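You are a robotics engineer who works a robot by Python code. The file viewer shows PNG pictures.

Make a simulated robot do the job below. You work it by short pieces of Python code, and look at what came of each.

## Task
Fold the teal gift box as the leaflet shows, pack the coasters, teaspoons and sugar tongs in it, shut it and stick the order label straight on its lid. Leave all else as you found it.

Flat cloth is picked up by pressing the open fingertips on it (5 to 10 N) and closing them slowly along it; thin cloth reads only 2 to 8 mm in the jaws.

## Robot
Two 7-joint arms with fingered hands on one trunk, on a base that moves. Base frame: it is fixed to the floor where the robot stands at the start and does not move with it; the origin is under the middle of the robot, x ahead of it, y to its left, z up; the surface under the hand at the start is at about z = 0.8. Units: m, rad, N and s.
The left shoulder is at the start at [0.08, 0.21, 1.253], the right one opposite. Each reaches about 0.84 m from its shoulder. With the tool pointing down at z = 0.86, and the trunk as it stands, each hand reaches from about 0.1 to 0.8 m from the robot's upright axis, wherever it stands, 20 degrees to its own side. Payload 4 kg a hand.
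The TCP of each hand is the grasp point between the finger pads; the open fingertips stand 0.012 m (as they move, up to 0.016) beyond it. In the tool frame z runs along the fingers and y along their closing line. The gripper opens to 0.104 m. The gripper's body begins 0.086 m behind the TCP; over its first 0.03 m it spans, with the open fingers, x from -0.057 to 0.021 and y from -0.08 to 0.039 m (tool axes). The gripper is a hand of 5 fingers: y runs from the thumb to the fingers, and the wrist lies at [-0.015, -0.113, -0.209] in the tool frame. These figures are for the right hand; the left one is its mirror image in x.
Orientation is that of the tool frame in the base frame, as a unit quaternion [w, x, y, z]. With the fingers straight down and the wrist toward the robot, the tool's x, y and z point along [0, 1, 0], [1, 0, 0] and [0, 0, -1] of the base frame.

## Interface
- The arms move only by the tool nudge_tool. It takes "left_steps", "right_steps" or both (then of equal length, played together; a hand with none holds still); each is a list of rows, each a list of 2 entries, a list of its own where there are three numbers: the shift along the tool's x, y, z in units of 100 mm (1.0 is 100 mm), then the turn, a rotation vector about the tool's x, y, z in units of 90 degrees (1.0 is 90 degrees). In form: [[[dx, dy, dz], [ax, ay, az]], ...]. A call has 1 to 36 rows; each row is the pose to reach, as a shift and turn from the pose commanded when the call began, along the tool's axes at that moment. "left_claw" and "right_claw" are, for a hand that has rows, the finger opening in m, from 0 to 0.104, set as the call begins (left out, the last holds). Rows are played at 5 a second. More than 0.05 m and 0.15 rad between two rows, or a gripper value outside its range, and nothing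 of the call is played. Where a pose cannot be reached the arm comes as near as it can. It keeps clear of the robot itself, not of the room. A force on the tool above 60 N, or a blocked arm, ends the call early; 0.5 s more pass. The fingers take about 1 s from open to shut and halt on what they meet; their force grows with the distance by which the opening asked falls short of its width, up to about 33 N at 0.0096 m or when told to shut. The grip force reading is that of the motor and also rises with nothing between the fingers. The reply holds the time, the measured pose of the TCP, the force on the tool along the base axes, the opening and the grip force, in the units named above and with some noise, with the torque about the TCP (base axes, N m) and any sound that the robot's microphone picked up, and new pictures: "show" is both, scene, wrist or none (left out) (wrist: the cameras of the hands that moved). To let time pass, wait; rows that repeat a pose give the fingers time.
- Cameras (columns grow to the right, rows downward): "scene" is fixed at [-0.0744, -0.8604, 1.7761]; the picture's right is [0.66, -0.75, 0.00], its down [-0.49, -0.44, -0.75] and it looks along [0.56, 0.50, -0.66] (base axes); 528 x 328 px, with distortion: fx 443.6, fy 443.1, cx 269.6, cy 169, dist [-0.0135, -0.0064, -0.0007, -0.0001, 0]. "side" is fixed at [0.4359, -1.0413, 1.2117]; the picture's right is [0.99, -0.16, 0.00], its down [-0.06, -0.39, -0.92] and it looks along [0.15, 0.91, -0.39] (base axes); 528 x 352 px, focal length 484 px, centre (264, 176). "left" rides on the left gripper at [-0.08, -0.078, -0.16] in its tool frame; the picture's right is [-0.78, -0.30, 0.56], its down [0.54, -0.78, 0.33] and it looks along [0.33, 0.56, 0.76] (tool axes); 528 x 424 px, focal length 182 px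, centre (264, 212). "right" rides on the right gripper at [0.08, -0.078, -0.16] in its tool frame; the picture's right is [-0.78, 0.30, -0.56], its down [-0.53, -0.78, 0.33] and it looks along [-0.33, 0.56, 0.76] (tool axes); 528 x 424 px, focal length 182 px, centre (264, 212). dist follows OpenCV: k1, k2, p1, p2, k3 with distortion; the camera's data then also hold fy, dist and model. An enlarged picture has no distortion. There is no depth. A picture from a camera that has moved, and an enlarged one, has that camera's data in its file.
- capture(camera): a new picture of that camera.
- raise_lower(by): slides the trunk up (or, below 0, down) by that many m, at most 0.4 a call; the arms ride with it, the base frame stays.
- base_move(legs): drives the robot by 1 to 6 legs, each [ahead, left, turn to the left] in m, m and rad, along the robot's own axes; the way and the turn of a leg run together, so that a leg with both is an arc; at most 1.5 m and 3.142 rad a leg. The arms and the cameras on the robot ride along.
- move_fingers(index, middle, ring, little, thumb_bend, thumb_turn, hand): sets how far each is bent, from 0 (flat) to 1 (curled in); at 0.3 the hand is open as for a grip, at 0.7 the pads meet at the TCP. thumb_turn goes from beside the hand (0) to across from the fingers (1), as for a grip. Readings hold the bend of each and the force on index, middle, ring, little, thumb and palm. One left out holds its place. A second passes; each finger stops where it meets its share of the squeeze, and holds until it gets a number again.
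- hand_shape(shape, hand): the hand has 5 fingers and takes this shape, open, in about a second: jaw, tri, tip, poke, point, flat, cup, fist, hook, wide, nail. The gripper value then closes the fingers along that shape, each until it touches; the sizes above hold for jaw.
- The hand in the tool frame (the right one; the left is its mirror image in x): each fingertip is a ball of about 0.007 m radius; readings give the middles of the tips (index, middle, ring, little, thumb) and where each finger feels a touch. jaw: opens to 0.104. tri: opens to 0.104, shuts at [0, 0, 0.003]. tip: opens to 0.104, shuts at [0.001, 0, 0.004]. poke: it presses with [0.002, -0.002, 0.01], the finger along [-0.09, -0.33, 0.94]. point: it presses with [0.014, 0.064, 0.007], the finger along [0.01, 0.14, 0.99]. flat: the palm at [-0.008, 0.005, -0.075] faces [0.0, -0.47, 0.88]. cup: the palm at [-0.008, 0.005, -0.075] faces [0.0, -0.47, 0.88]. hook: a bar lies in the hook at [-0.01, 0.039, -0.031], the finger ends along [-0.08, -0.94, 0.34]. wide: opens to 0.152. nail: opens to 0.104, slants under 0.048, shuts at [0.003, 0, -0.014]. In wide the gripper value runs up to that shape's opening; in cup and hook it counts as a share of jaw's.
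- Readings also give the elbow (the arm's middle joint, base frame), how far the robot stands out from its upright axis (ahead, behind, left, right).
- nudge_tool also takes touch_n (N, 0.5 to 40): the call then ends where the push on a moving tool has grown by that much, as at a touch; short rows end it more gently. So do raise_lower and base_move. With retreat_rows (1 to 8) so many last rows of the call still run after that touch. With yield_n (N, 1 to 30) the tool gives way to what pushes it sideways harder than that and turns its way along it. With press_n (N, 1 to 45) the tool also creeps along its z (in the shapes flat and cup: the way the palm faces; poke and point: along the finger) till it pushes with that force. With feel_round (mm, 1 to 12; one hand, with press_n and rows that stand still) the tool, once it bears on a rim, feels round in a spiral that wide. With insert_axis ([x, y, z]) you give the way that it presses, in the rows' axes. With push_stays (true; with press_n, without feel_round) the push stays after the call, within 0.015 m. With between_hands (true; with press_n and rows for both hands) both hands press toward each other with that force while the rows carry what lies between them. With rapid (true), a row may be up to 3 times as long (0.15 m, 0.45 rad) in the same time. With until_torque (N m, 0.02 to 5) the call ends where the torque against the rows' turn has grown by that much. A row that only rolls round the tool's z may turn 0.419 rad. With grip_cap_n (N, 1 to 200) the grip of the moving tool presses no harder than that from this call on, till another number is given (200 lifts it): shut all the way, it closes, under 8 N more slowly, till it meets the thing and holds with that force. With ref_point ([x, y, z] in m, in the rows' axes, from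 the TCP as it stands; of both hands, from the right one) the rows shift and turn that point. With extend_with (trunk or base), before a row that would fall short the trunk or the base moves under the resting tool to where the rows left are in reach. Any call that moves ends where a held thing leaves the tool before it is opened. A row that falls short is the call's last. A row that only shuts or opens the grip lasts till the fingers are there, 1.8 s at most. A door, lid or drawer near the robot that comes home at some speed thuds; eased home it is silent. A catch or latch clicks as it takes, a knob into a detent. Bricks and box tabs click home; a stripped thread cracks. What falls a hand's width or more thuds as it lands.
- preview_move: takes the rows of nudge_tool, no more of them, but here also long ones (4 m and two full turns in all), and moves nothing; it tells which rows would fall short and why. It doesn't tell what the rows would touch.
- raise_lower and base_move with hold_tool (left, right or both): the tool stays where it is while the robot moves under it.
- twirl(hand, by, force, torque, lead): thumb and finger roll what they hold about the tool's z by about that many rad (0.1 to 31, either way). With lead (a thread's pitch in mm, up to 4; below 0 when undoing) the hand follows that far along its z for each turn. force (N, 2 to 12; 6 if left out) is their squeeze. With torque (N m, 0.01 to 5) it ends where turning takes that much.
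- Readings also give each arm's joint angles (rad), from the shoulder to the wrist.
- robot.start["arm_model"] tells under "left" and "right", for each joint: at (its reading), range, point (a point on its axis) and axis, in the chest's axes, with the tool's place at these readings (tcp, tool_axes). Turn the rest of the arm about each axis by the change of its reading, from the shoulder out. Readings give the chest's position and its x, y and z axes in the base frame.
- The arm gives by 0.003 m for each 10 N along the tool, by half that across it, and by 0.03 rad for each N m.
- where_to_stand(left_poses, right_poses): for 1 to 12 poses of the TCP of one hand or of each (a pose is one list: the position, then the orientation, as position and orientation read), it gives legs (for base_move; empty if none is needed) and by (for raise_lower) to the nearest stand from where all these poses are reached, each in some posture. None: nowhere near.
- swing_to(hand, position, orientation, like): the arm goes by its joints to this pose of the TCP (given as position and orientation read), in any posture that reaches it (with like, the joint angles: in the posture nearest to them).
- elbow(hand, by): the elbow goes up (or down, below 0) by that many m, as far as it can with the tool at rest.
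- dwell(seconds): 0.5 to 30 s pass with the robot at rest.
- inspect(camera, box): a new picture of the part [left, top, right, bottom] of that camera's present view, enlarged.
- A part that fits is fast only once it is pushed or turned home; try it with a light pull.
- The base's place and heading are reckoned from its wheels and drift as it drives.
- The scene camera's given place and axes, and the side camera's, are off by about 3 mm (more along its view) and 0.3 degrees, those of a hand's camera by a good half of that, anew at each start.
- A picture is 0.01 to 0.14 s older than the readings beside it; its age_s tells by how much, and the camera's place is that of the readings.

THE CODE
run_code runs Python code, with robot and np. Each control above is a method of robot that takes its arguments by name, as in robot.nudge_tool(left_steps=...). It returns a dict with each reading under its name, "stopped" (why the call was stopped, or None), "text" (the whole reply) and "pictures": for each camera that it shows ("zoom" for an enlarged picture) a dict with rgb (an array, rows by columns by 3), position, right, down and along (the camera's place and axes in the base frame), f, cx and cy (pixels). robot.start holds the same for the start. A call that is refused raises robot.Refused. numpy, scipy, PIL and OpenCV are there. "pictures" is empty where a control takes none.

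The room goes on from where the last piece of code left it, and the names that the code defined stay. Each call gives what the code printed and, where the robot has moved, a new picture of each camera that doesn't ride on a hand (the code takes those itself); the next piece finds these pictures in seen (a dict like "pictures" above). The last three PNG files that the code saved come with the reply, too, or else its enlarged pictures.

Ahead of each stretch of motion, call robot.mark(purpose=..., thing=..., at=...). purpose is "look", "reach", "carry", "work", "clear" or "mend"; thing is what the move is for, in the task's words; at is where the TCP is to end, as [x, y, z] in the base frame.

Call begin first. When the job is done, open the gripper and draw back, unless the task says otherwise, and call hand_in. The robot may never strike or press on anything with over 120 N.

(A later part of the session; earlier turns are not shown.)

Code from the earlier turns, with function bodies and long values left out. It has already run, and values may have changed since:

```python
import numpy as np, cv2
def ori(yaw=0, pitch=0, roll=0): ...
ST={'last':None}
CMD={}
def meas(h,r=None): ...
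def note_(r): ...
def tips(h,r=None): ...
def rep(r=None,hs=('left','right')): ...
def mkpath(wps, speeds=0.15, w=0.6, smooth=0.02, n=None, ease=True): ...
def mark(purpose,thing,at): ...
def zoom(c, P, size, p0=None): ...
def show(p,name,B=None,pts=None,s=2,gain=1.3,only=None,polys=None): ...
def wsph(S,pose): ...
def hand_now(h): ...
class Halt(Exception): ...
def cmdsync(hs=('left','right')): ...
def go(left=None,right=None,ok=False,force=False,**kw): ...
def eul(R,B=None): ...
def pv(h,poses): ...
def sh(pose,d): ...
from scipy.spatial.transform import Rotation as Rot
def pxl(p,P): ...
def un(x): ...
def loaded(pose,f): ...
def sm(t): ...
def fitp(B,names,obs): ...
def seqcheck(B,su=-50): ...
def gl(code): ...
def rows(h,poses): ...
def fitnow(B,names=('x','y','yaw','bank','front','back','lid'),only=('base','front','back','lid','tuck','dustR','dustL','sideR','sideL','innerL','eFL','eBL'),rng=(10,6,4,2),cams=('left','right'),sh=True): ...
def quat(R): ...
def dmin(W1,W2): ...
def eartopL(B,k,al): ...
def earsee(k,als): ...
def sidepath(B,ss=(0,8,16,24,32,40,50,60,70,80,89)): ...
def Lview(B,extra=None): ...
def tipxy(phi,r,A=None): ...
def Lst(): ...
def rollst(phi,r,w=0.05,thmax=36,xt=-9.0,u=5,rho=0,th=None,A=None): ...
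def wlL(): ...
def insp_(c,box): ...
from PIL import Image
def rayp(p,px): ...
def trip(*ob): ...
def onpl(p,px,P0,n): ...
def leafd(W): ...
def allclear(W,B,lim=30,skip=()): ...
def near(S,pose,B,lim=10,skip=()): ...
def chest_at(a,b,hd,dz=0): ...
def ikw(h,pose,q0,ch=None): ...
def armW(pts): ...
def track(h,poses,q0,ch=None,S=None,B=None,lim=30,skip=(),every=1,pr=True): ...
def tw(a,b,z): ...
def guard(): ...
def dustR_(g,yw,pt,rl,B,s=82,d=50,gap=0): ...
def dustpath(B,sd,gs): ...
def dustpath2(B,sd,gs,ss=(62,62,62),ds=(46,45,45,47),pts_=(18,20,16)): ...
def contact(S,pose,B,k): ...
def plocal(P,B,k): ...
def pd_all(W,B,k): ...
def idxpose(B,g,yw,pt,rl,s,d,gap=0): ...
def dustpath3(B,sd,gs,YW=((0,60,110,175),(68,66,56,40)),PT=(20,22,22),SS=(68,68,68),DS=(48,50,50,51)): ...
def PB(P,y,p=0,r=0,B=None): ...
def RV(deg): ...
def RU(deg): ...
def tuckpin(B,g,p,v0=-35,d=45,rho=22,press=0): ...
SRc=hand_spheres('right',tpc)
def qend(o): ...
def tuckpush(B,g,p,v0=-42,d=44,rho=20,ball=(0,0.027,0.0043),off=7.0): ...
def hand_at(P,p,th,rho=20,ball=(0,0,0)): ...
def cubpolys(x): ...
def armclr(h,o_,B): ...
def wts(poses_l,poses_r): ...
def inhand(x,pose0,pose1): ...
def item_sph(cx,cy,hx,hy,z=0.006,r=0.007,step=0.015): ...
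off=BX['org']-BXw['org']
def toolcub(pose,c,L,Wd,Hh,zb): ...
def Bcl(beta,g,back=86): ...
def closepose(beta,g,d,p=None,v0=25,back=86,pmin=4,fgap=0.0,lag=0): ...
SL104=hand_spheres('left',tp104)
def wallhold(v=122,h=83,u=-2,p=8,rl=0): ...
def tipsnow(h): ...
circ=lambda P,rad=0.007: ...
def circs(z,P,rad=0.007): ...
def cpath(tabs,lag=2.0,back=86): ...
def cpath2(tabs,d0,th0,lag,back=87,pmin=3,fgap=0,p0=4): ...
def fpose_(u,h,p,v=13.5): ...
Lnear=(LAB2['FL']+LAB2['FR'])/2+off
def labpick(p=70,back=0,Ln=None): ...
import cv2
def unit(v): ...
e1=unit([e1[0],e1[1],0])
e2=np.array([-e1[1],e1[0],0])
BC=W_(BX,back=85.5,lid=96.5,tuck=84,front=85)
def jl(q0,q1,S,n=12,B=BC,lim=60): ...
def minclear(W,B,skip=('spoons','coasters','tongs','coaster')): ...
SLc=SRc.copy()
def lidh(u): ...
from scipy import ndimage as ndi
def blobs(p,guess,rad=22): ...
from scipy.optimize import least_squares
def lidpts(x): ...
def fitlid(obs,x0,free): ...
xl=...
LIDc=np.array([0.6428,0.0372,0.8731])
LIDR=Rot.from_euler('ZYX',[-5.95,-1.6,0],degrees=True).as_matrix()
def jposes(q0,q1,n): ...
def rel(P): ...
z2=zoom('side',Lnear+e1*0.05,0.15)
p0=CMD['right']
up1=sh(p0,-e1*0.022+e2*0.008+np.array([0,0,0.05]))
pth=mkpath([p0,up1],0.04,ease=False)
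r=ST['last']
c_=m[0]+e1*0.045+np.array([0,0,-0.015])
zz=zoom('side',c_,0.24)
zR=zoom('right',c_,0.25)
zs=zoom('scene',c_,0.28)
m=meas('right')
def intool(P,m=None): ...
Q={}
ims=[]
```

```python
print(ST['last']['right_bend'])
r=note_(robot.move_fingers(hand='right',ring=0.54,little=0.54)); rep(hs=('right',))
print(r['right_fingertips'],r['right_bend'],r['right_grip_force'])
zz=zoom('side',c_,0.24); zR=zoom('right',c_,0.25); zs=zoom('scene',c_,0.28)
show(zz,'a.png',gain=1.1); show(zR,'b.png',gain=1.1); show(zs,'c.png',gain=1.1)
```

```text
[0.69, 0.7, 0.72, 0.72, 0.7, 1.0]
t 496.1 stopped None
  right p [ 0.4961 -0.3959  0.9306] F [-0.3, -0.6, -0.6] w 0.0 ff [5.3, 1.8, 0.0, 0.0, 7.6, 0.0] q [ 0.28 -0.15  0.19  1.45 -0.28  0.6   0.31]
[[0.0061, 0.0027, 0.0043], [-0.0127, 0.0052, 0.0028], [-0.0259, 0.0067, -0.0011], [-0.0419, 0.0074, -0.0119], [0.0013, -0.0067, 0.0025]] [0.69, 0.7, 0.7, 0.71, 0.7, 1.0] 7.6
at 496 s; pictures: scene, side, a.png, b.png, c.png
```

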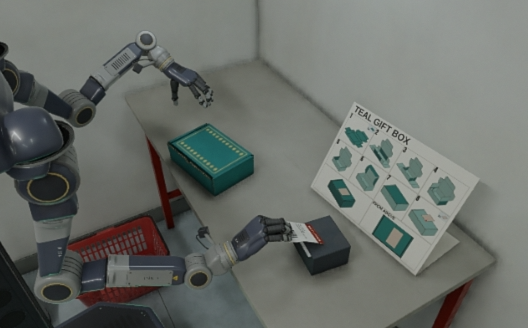

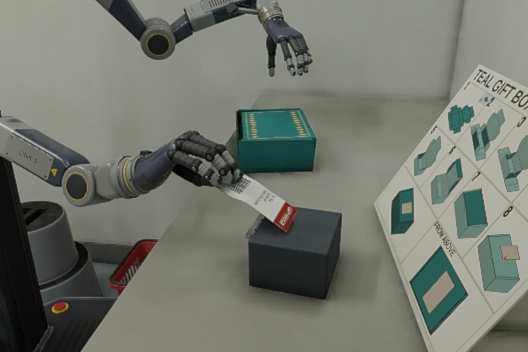

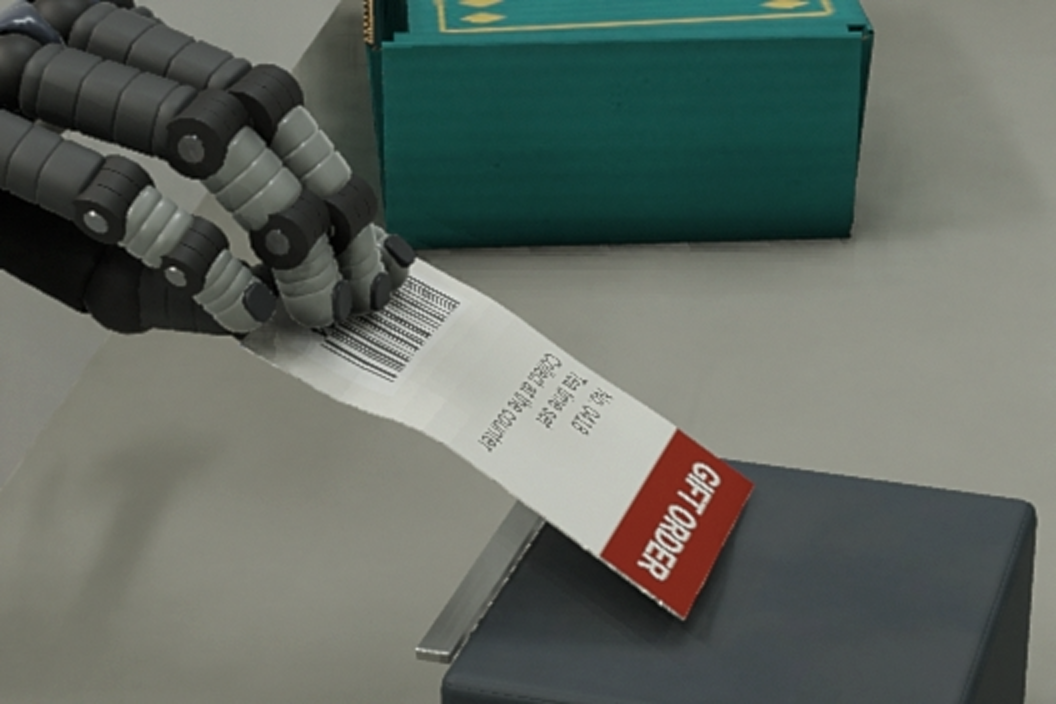

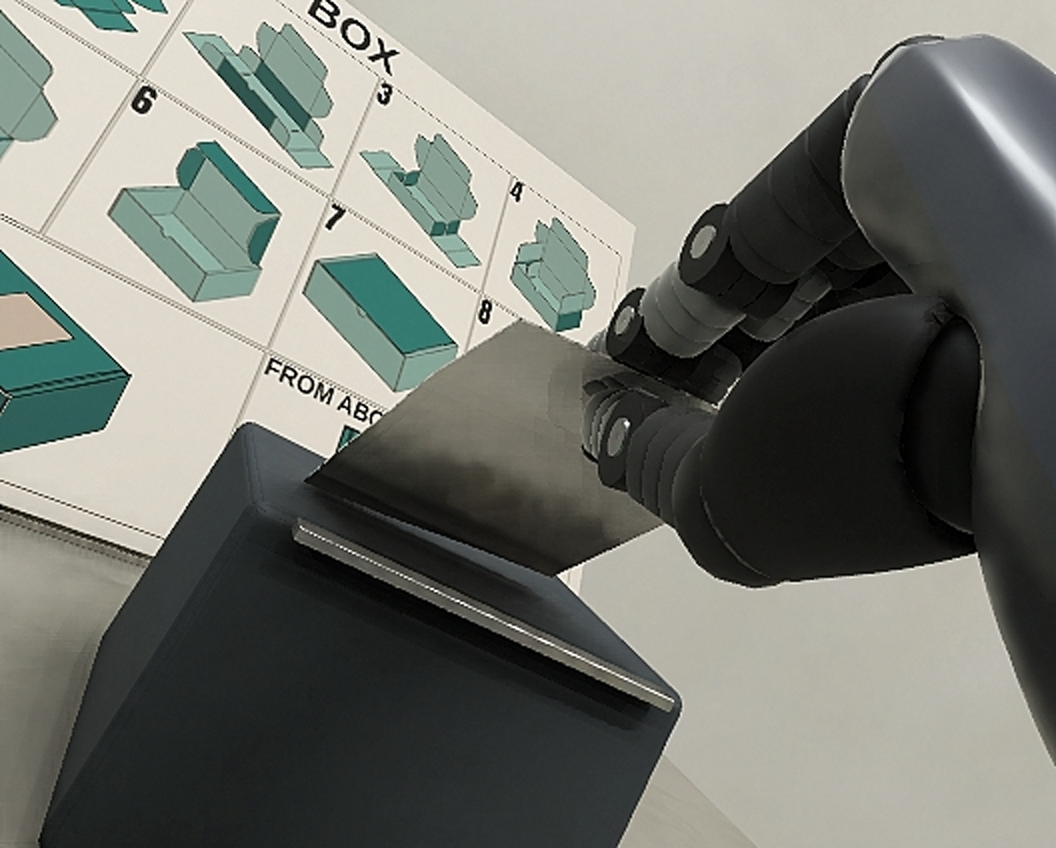

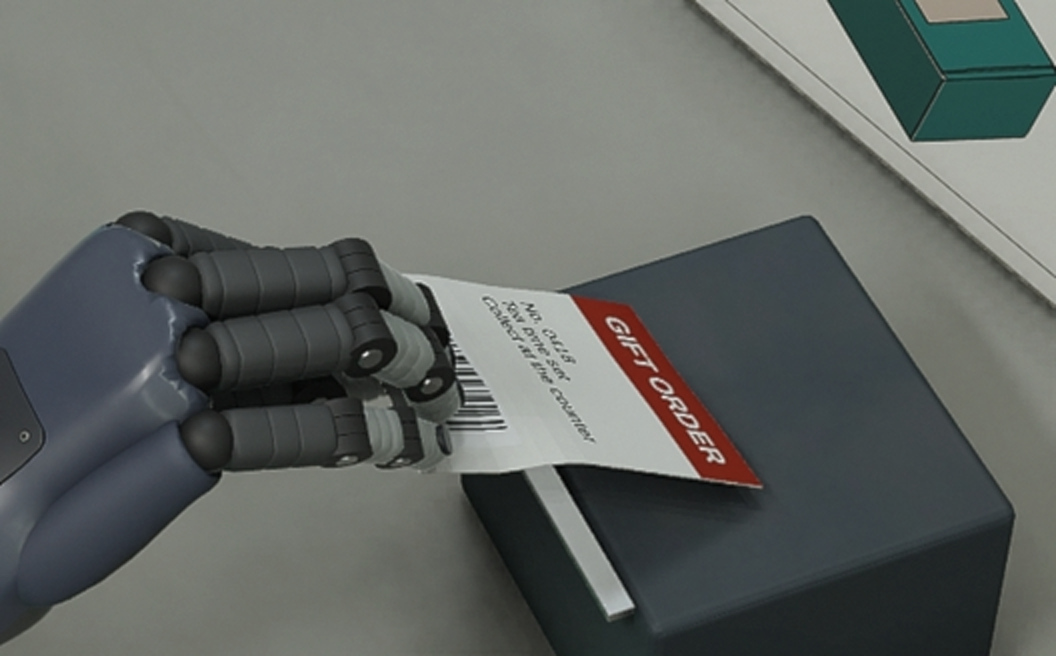

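```python
print(np.round(intool(tipsnow('right')),1))
zz=zoom('side',c_,0.24); zR=zoom('right',c_,0.25); zs=zoom('scene',c_,0.28)
show(zz,'a.png',gain=1.1); show(zR,'b.png',gain=1.1); show(zs,'c.png',gain=1.1)
```

```text
[[  6.1   4.2   4.6]
 [-11.7   7.1   3.6]
 [-26.1   8.5  -1.2]
 [-42.2   7.9 -11.4]
 [  1.2  -6.1   2.6]]
at 496 s; pictures: scene, side, a.png, b.png, c.png
```

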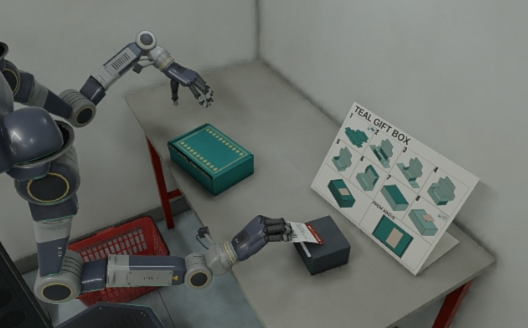

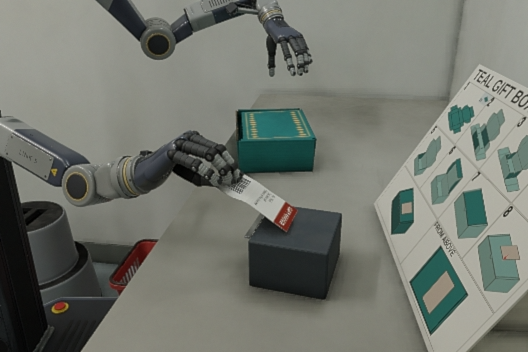

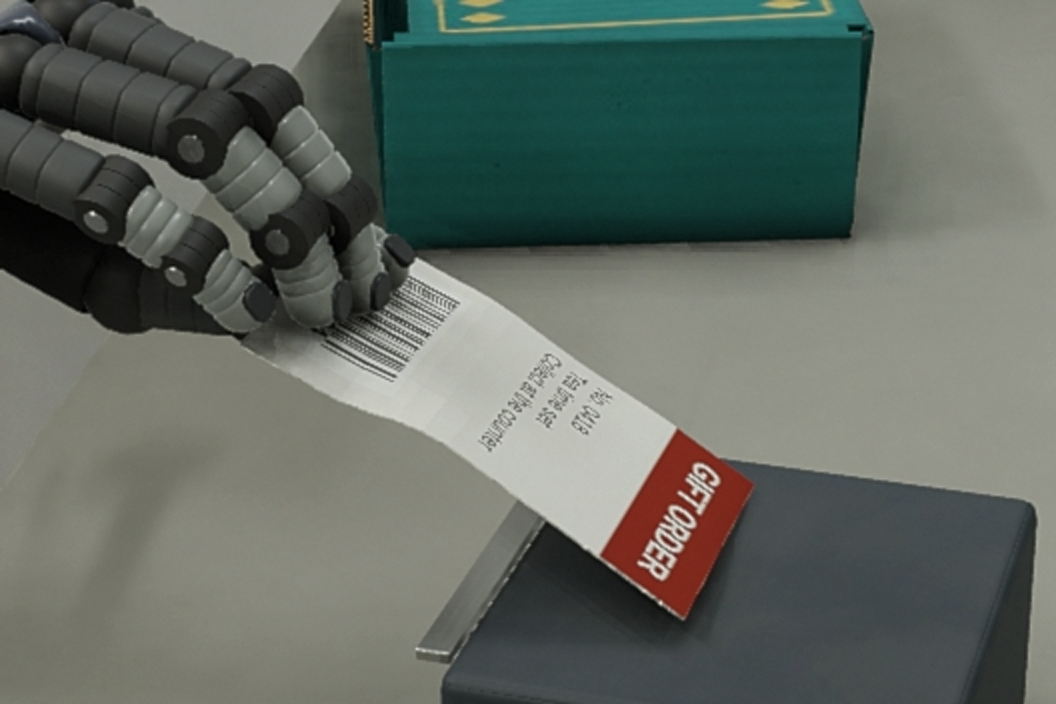

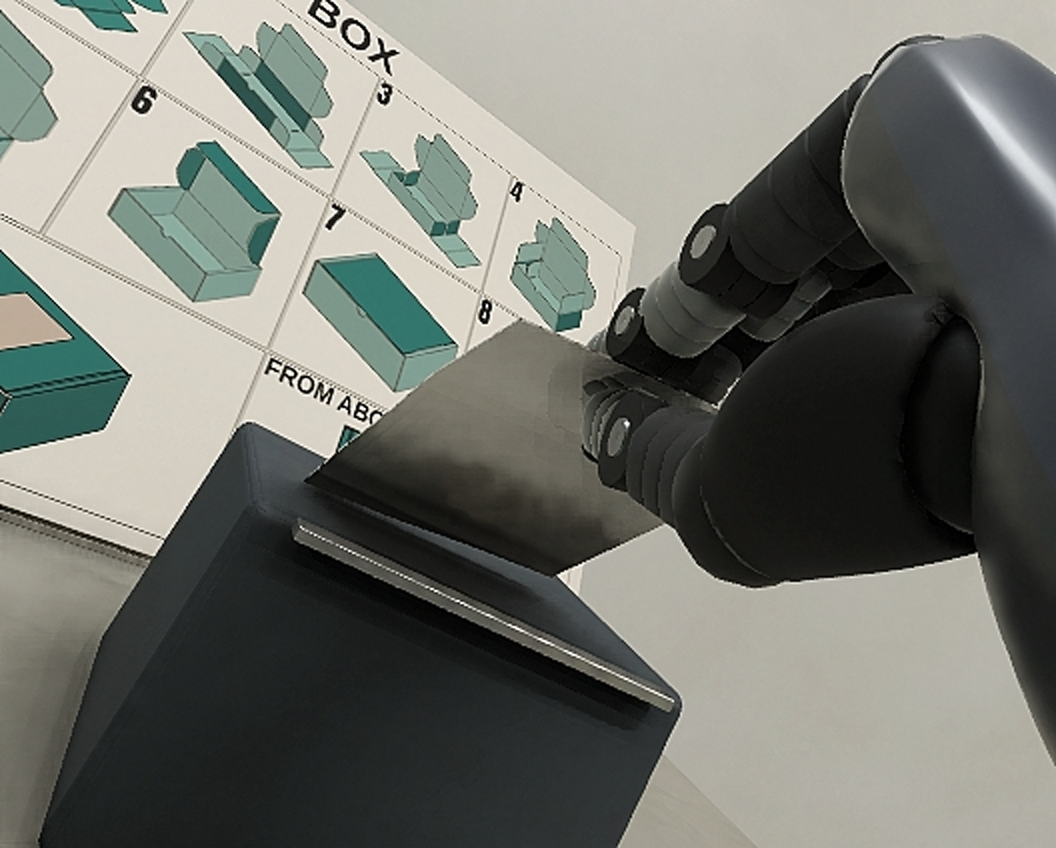

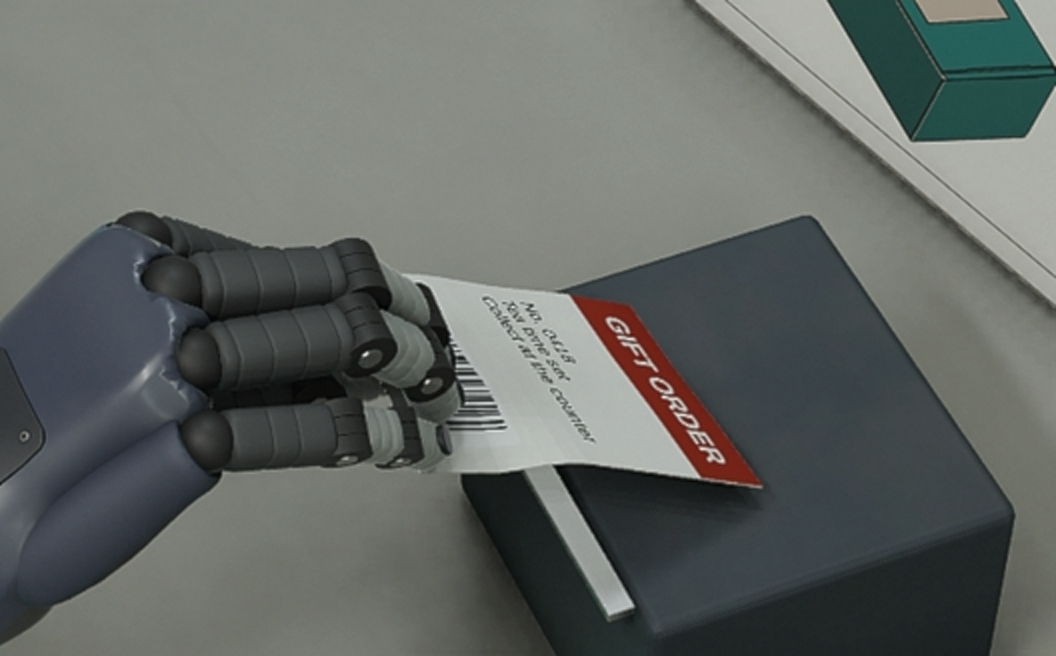

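```python
def lw(u,v,w): return LIDc+LIDR@np.array([u,v,w])/1000
def wl(P): return (np.atleast_2d(P)-LIDc)@LIDR*1000
LYAW=-5.95
hov=(lw(-43,-16,76),ori(LYAW,78,0))
p0=CMD['right']
wps=[p0,(p0[0]+np.array([-0.003,0.03,0.03]),ori(-25,72,0)),(lw(-55,-190,98),ori(-13,76,0)),(lw(-45,-60,88),ori(-7,78,0)),hov]
pth=mkpath(wps,[0.08,0.15,0.13,0.07],smooth=0.03)
qRn=np.array(ST['last']['right_joint angles'])
o=track('right',pth,qRn,S=SRc,B=BC,lim=50,skip=('spoons','tongs','coasters','label'),every=2)
far=np.array([[-0.004,-0.022,0.106]])
print([int((p_[0]+p_[1]@far[0])[2]*1000) for p_ in pth])
WL=hand_now('left'); print('to left hand',min(dmin(WL,np.vstack([wsph(SRc,p_),armW(x[2])])) for p_,x in zip(pth,o)))
print(pv('right',pth),len(pth))
```

```text
[ 0.596 -0.219  0.932] [ 0.28 -0.15  0.18  1.45 -0.27  0.59  0.3 ]  holder:39(thumb)
[ 0.594 -0.213  0.938] [ 0.28 -0.17  0.17  1.47 -0.25  0.59  0.29]  holder:45(thumb)
[ 0.588 -0.192  0.952] [ 0.28 -0.2   0.11  1.53 -0.2   0.57  0.23]  
[ 0.584 -0.149  0.962] [ 0.29 -0.23 -0.01  1.58 -0.09  0.58  0.09]  
[ 0.584 -0.093  0.965] [ 0.32 -0.24 -0.19  1.57  0.04  0.6  -0.09]  
[ 0.583 -0.036  0.967] [ 0.35 -0.22 -0.38  1.54  0.18  0.64 -0.27]  
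[0.582 0.021 0.968] [ 0.36 -0.17 -0.57  1.49  0.34  0.69 -0.46]  
[0.578 0.074 0.967] [ 0.36 -0.1  -0.76  1.41  0.52  0.77 -0.63]  
[0.571 0.124 0.963] [ 0.29  0.02 -0.92  1.31  0.76  0.9  -0.8 ]  
[0.565 0.166 0.958] [ 0.13  0.16 -1.    1.21  0.97  1.04 -0.9 ]  
[0.561 0.195 0.953] [-0.01  0.24 -1.01  1.12  1.09  1.13 -0.94]  
[0.558 0.209 0.949] [-0.09  0.29 -1.    1.07  1.15  1.18 -0.95]  
[0.558 0.212 0.948] [-0.11  0.3  -1.    1.06  1.16  1.19 -0.95]  
[875, 877, 882, 889, 897, 904, 909, 912, 914, 915, 917, 919, 920, 920, 920, 919, 918, 916, 914, 911, 908, 906, 905, 904, 904]
to left hand 117.14746922077737
['every row is in reach'] 25
at 496 s; pictures: scene, side
```

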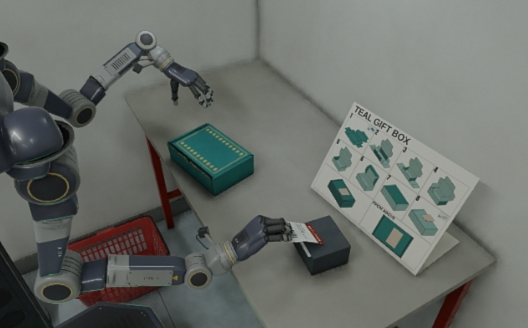

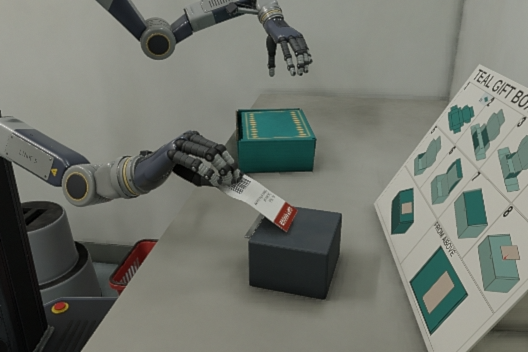

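```python
mark('carry','order label',lw(-49,-16,28))
r=go(right=pth)
print(r['right_fingertips'],r['right_elbow'])
c2=lw(0,-20,30)
zz=zoom('side',c2,0.24); zL=zoom('left',c2,0.30); zs=zoom('scene',c2,0.30); zR=zoom('right',c2,0.3)
show(zz,'a.png',gain=1.1); show(zL,'b.png',gain=1.1); show(zs,'c.png',gain=1.1)
```

```text
right rows 25 err mm [-1.1 -0.2 -0.4] deg [ 0.1  0.1 -0.1]
t 502.1 stopped None
  right p [0.5952 0.0258 0.9475] F [-0.5, -0.5, 0.0] w 0.0 ff [5.4, 1.9, 0.1, 0.1, 8.0, 0.1] q [-0.1   0.28 -1.    1.07  1.15  1.18 -0.96]
  > right joints allow a turn about the tool's z of: [3.491, -5.411]
[[0.0061, 0.0027, 0.0043], [-0.0122, 0.0074, 0.0044], [-0.0259, 0.0077, -0.0016], [-0.0416, 0.0087, -0.0124], [0.0013, -0.0067, 0.0025]] [0.1737, -0.182, 0.963]
at 502 s; pictures: scene, side, a.png, b.png, c.png
```

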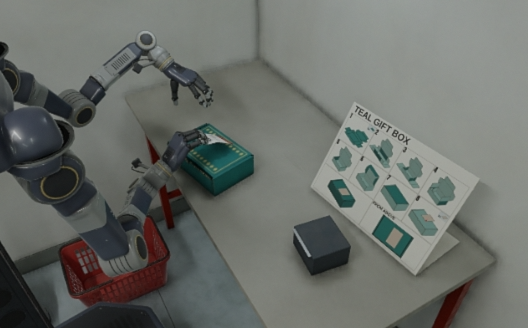

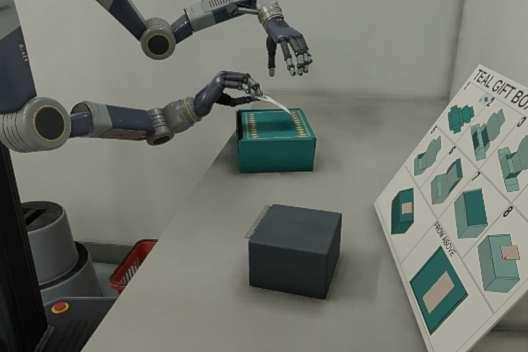

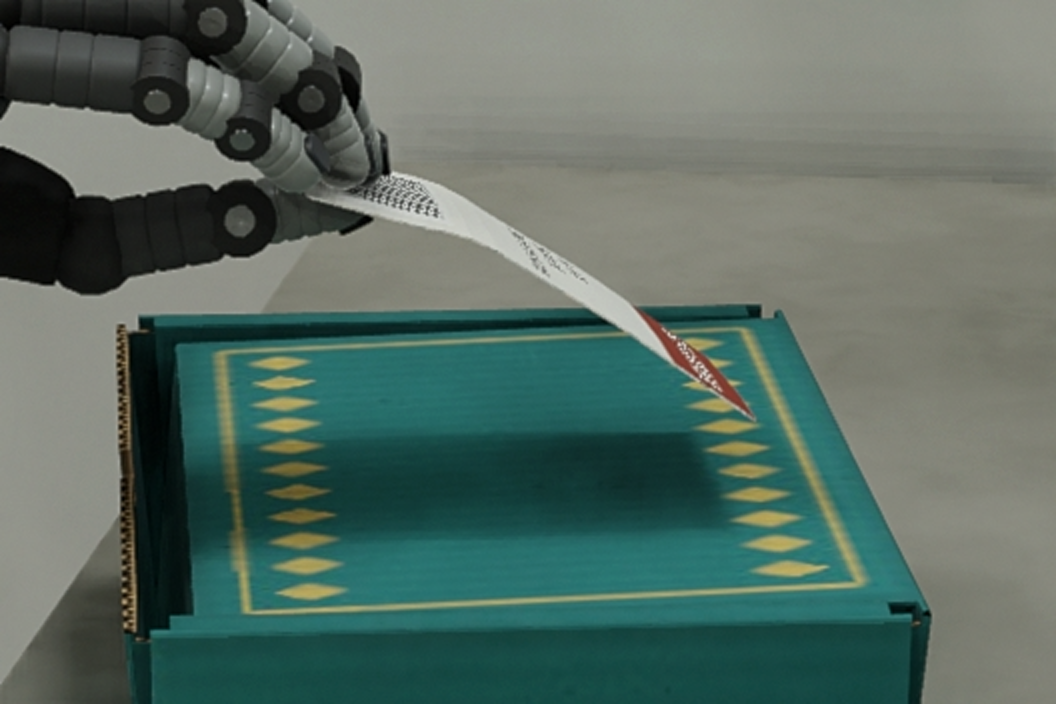

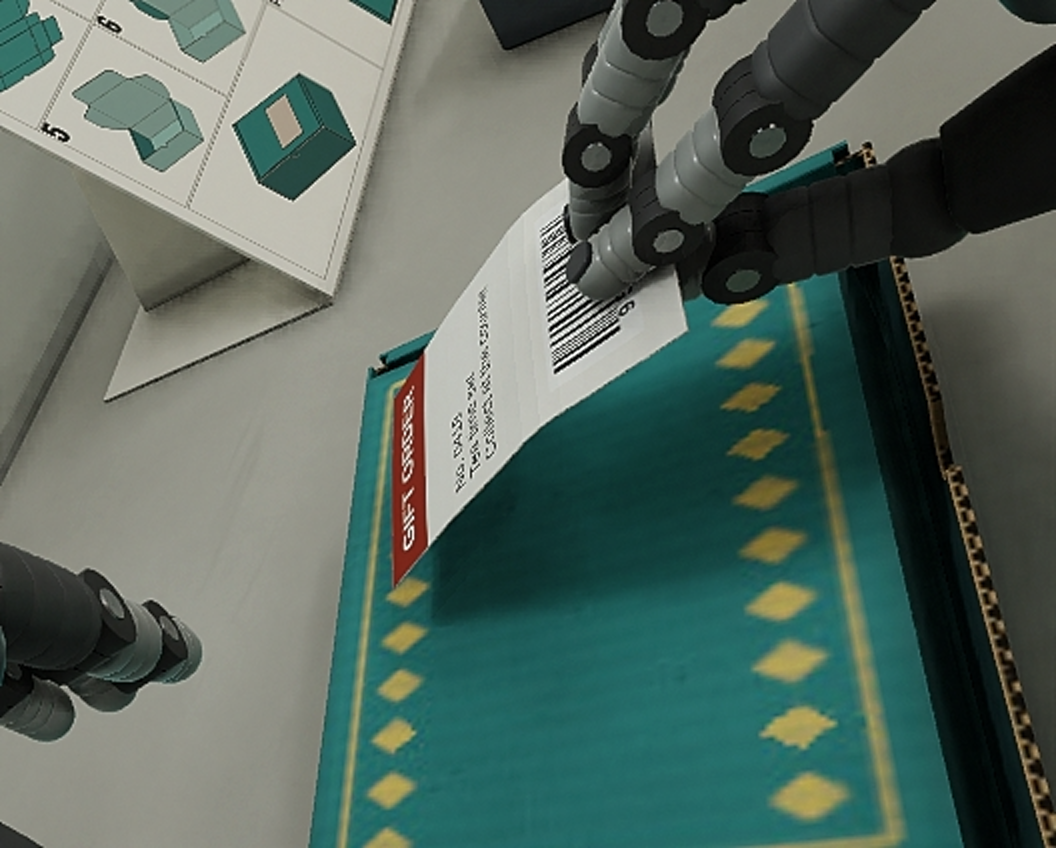

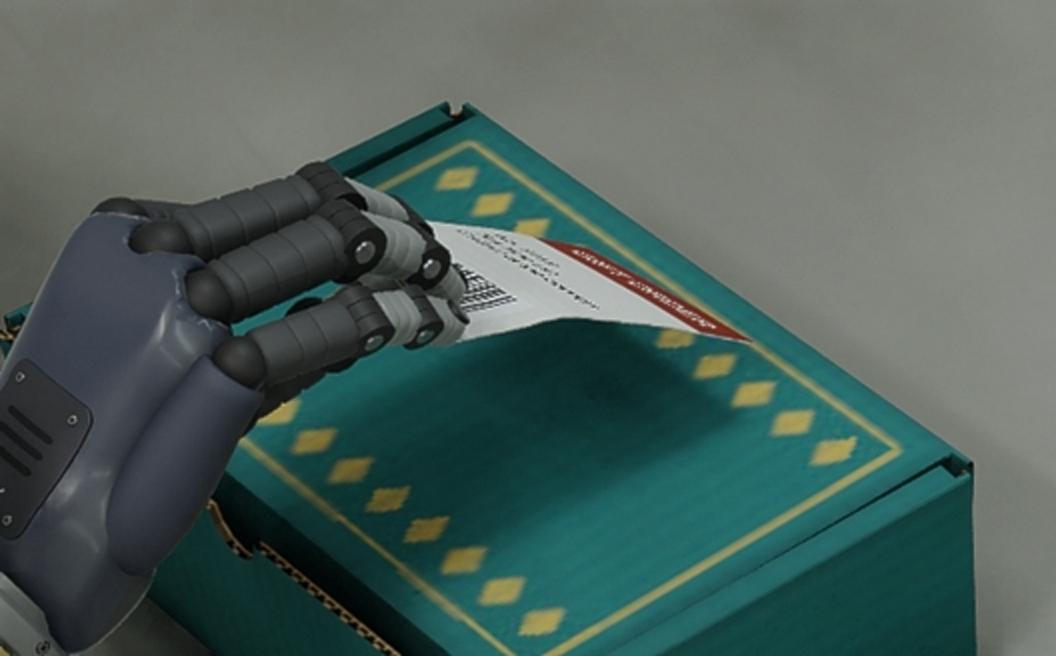

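```python
c3=lw(40,-20,30)
zz=zoom('side',c3,0.16); zs=zoom('scene',c3,0.2); zL2=zoom('left',lw(10,-20,35),0.2)
show(zz,'a.png',gain=1.1); show(zs,'b.png',gain=1.1); show(zR,'c.png',gain=1.2)
```

```text
at 502 s; pictures: a.png, b.png, c.png
```

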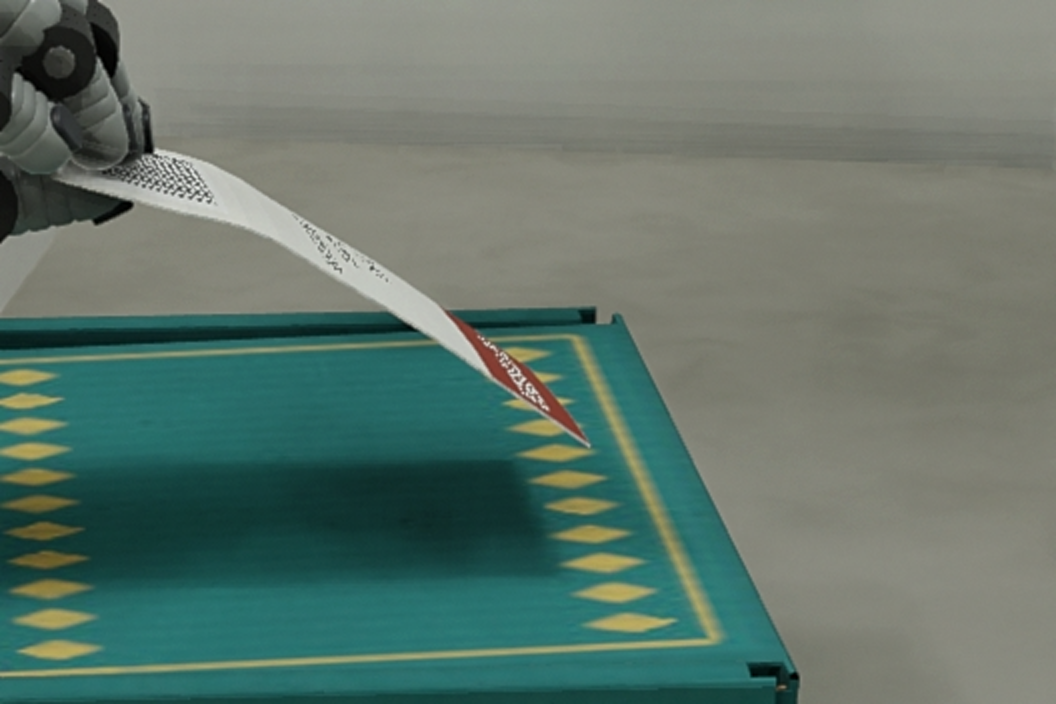

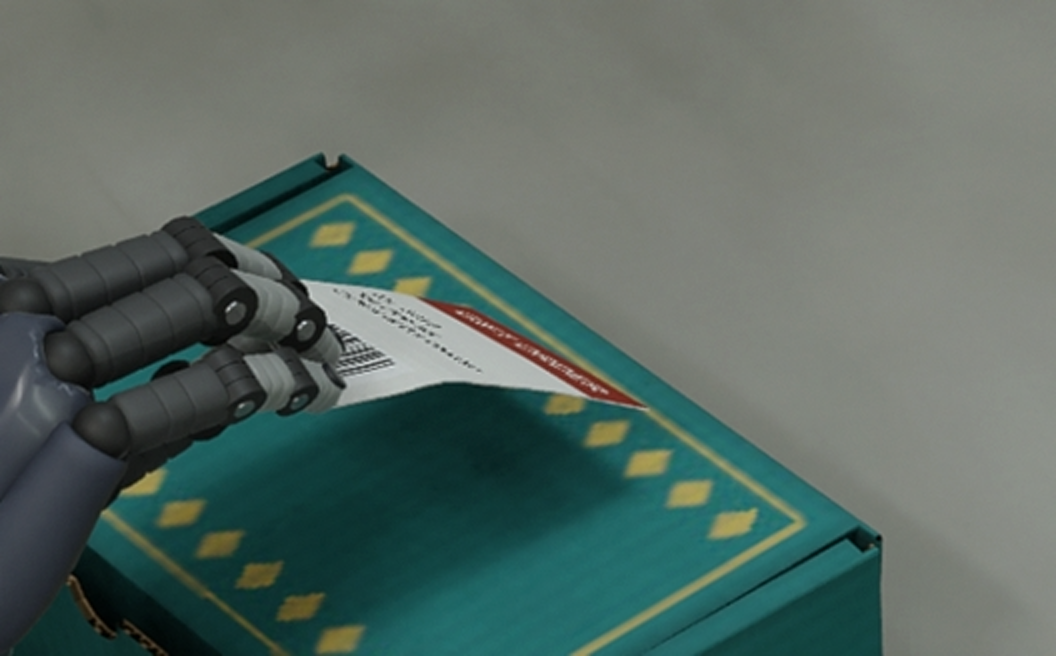

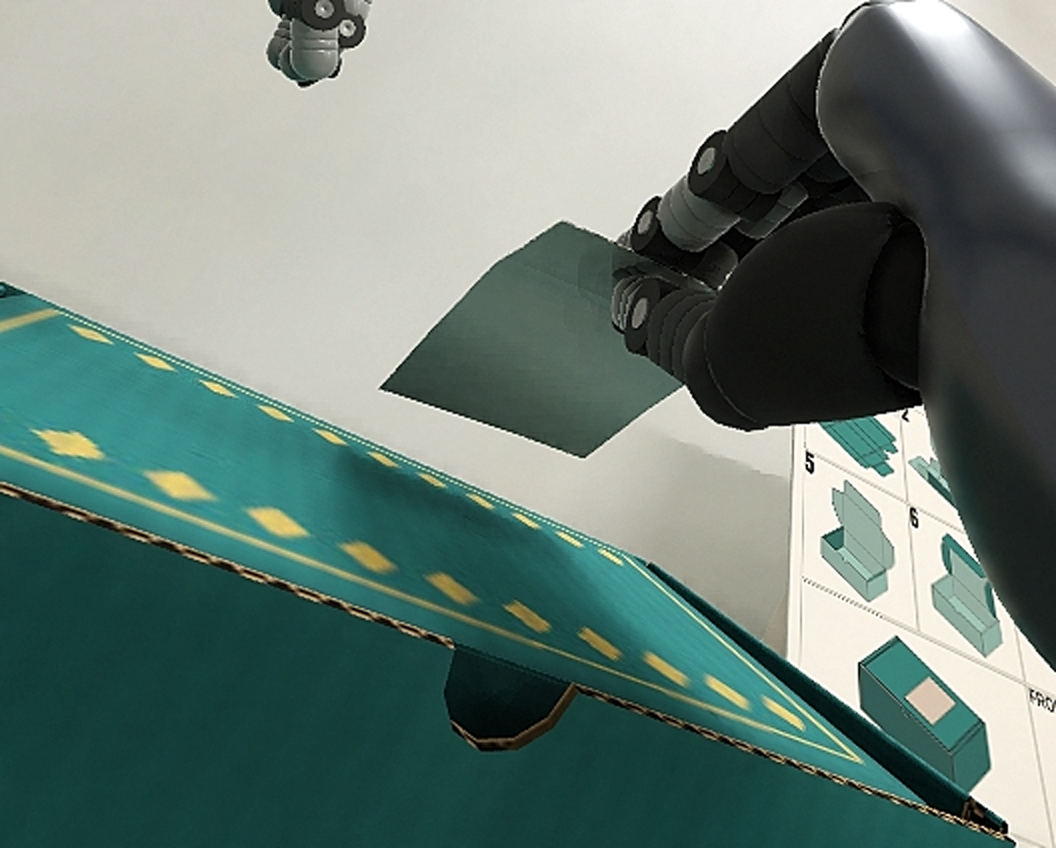

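```python
def yblobs(p):
    im=cv2.resize(np.asarray(p['rgb']).astype(np.float32),None,fx=2,fy=2,interpolation=cv2.INTER_CUBIC)
    R_,G_,B_=im[...,0],im[...,1],im[...,2]
    mk=(R_>B_*1.25+6)&(G_>B_*1.2+6)&(R_>60)&(R_<1.45*G_)
    lab,n=ndi.label(mk); ar=ndi.sum(mk,lab,range(1,n+1)); cs=np.array(ndi.center_of_mass(mk,lab,range(1,n+1)))[:,::-1]
    return cs[ar>40],ar[ar>40]
def lidcam(p,x0,free=(0,1,2,3,4,5),tol=(16,6,2.5)):
    cs,ar=yblobs(p); x=x0.copy(); free=list(free)
    for tl in tol:
        P,_=lidpts(x); P=np.vstack(P); px=pxl(p,P); D=np.linalg.norm(px[:,None]-cs[None],axis=2); j=D.argmin(1); ok=D.min(1)<tl
        def f(z):
            y=x.copy(); y[free]=z; return np.r_[(pxl(p,np.vstack(lidpts(y)[0])[ok])-cs[j[ok]]).ravel(),(y[4:6]-x0[4:6])*1.0,(y[2]-x0[2])*0.3]
        s=least_squares(f,x[free],loss='soft_l1'); x[free]=s.x
    return x,ok.sum(),np.sqrt(np.mean(s.fun**2))
def lray(p,x,px):
    R=Rot.from_euler('ZYX',x[3:6],degrees=True).as_matrix(); o,d=rayp(p,px); return R.T@(o*1000-x[:3]),R.T@d
def ltrip(*obs):
    A=np.zeros((3,3)); b=np.zeros(3); rs=[]
    for p,x,px in obs:
        o,d=lray(p,x,px); d=d/np.linalg.norm(d); M=np.eye(3)-np.outer(d,d); A+=M; b+=M@o; rs.append((M,o))
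    P=np.linalg.solve(A,b); return P,[round(float(np.linalg.norm(M@(P-o))),1) for M,o in rs]
xS=np.array([639.3,36.66,873.57,-5.79,-1.49,-0.1,52.24,17.92]); xD=np.array([639.57,37.4,872.85,-5.81,-1.58,0.02,52.24,17.92])
for nm,p,x in (('scene',zs,xS),('side',zz,xD),('left',zL,xl),('right',zR,np.r_[LIDc*1000,-5.95,-1.6,0,52.24,17.92])):
    y,n,e=lidcam(p,x); print(nm,np.round(y[:6],2),n,round(e,2))
    if nm=='left': xL=y
    if nm=='right': xR=y
C={}
for nm,ob in dict(BL=[(zs,xS,(468,306)),(zL,xL,(394,587)),(zR,xR,(379,388))],BR=[(zs,xS,(649,409)),(zz,xD,(591,448)),(zL,xL,(393,400)),(zR,xR,(584,458))],
   rL=[(zs,xS,(421,298)),(zz,xD,(445,309)),(zL,xL,(427,549))],rR=[(zs,xS,(590,398)),(zz,xD,(492,379)),(zL,xL,(425,351))],FL=[(zL,xL,(688,331)),(zR,xR,(562,221))]).items():
    P,e=ltrip(*ob); C[nm]=P; print(nm,np.round(P,1),e)
print('far edge',np.round(C['BL']-C['BR'],1),np.linalg.norm(C['BL']-C['BR']),'red',np.round(C['rL']-C['rR'],1))
print('TCP',np.round(wl(meas('right')[0]),1)); print(np.round(wl(tips('right')),1))
```

```text
scene [639.94  37.37 872.98  -5.79  -1.46  -0.09] 12 0.47
side [639.53  36.95 872.9   -5.85  -1.6    0.01] 18 0.49
left [643.52  37.23 873.34  -6.02  -1.57  -0.1 ] 15 0.32
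right [639.28  38.42 873.3   -5.88  -1.64  -0.05] 20 0.33
BL [45.7 14.1 19.2] [0.6, 0.1, 0.6]
BR [ 49.  -61.8  25.3] [0.3, 0.4, 0.2, 0.3]
rL [29.8 13.7 31.2] [0.5, 0.4, 0.7]
rR [ 30.7 -61.   38.9] [0.1, 0.2, 0.1]
FL [-51.6  15.6  73.5] [0.0, 0.0]
far edge [-3.3 75.9 -6.1] 76.2263176947152 red [-0.9 74.7 -7.7]
TCP [[-44.1 -16.3  75.7]]
[[-39.2 -10.2  77.3]
 [-38.1 -28.5  81.8]
 [-43.8 -42.2  83.5]
 [-54.1 -57.9  87. ]
 [-43.2 -15.   68.6]]
at 502 s; pictures: none, as the robot has not moved
```

```python
Ul,Vl,Wl=LIDR.T
mR=meas('right'); 
cross=unit((C['BL']-C['BR'])+(C['rL']-C['rR'])); midf=(C['BL']+C['BR'])/2
ax=np.cross(cross,[0,1,0]); Rc_=Rot.from_rotvec(unit(ax)*np.arcsin(np.linalg.norm(ax))).as_matrix(); print(np.degrees(Rot.from_matrix(Rc_).as_rotvec()))
tcp=wl(mR[0])[0]; relf=Rc_@(midf-tcp); print('far edge rel TCP',relf)
tgt=np.array([58.5,-20,7])-relf
low=(lw(*tgt)+(CMD['right'][0]-mR[0])*0.5, LIDR@Rc_@LIDR.T@CMD['right'][1]); print(np.round(tgt,1),eul(low[1],BC))
pR=mkpath([CMD['right'],low],0.03,n=9)
def LP(u,v,w,y=-60,p=3): return (lw(u,v,w),LIDR@ori(y,p,0))
prePin=LP(50,35,62)
pL=mkpath([CMD['left'],prePin],0.08,n=9)
for a_,b_ in zip(pL[::2],pR[::2]):
    print(np.round(wl(a_[0]),0),round(dmin(wsph(SL104,a_),wsph(SRc,b_))),round(dmin(wsph(SLc,a_),wsph(SRc,b_))))
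print(pv('left',pL+[LP(37,-19,11),LP(-42,-19,11),LP(-42,-45,11),LP(42,-45,11),LP(42,6,11),LP(-42,6,11)]))
print(near(SRc,low,BC,40,('spoons','tongs','coasters')))
```

```text
[ 5.24235629  0.         -1.59419015]
far edge rel TCP [ 91.22568418  -5.22927143 -54.02403385]
[-32.7 -14.8  61. ] [-24.5  76.8  23.9]
[[ 32. 138.  90.]] 115 135
[[ 36. 117.  84.]] 102 117
[[43. 78. 74.]] 87 88
[[49. 44. 64.]] 85 72
[[50. 35. 62.]] 86 69
['every row is in reach']
at 502 s; pictures: scene, side
```

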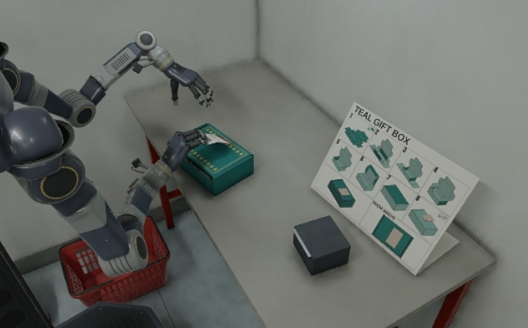

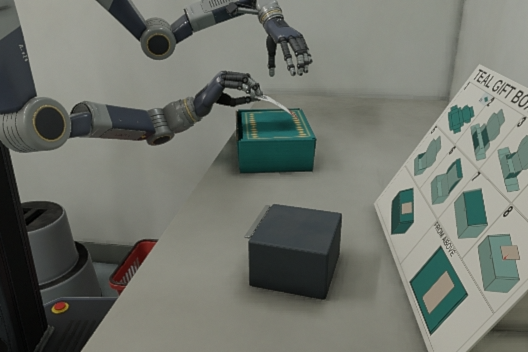

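```python
mark('carry','order label',lw(-45,-15,25))
r=go(left=pL,right=pR,left_claw=0.004)
print(r['right_fingertips'],r['left_fingertips'])
c3=lw(25,-20,20)
zz=zoom('side',c3,0.18); zs=zoom('scene',c3,0.22); zL=zoom('left',lw(5,-20,20),0.24); zR=zoom('right',lw(30,-20,15),0.28)
show(zR,'a.png',gain=1.2); show(zL,'b.png',gain=1.1); show(zs,'c.png',gain=1.1)
```

```text
left rows 9 err mm [ 0.8 -0.2 -0.5] deg [-0.   0.2 -0.3]
right rows 9 err mm [-0.2 -0.8 -0.7] deg [-0.2  0.1  0.2]
t 504.4 stopped None
  left p [0.6952 0.0668 0.936 ] F [-0.3, 0.2, 0.8] w 0.0688 ff [0.0, 0.1, 0.1, 0.0, 0.1, 0.0] q [ 0.25  0.84 -0.43  1.06  0.84 -1.34 -0.84]
  right p [0.6074 0.0254 0.9327] F [-0.2, -0.1, 0.7] w 0.0 ff [5.3, 1.9, 0.0, 0.0, 7.8, 0.0] q [-0.22  0.36 -0.96  0.93  1.25  1.3  -0.85]
  > left joints allow a turn about the tool's z of: [0.873, -2.793]
  > right joints allow a turn about the tool's z of: [3.316, -5.585]
[[0.0061, 0.0027, 0.0043], [-0.0122, 0.0074, 0.0044], [-0.0259, 0.0077, -0.0016], [-0.0416, 0.0087, -0.0124], [0.0013, -0.0067, 0.0025]] [[-0.006, 0.0569, 0.0023], [0.0112, 0.0309, 0.0038], [0.0266, 0.026, -0.0001], [0.0424, 0.0586, -0.0214], [-0.0002, -0.0392, 0.0025]]
at 507 s; pictures: scene, side, a.png, b.png, c.png
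```

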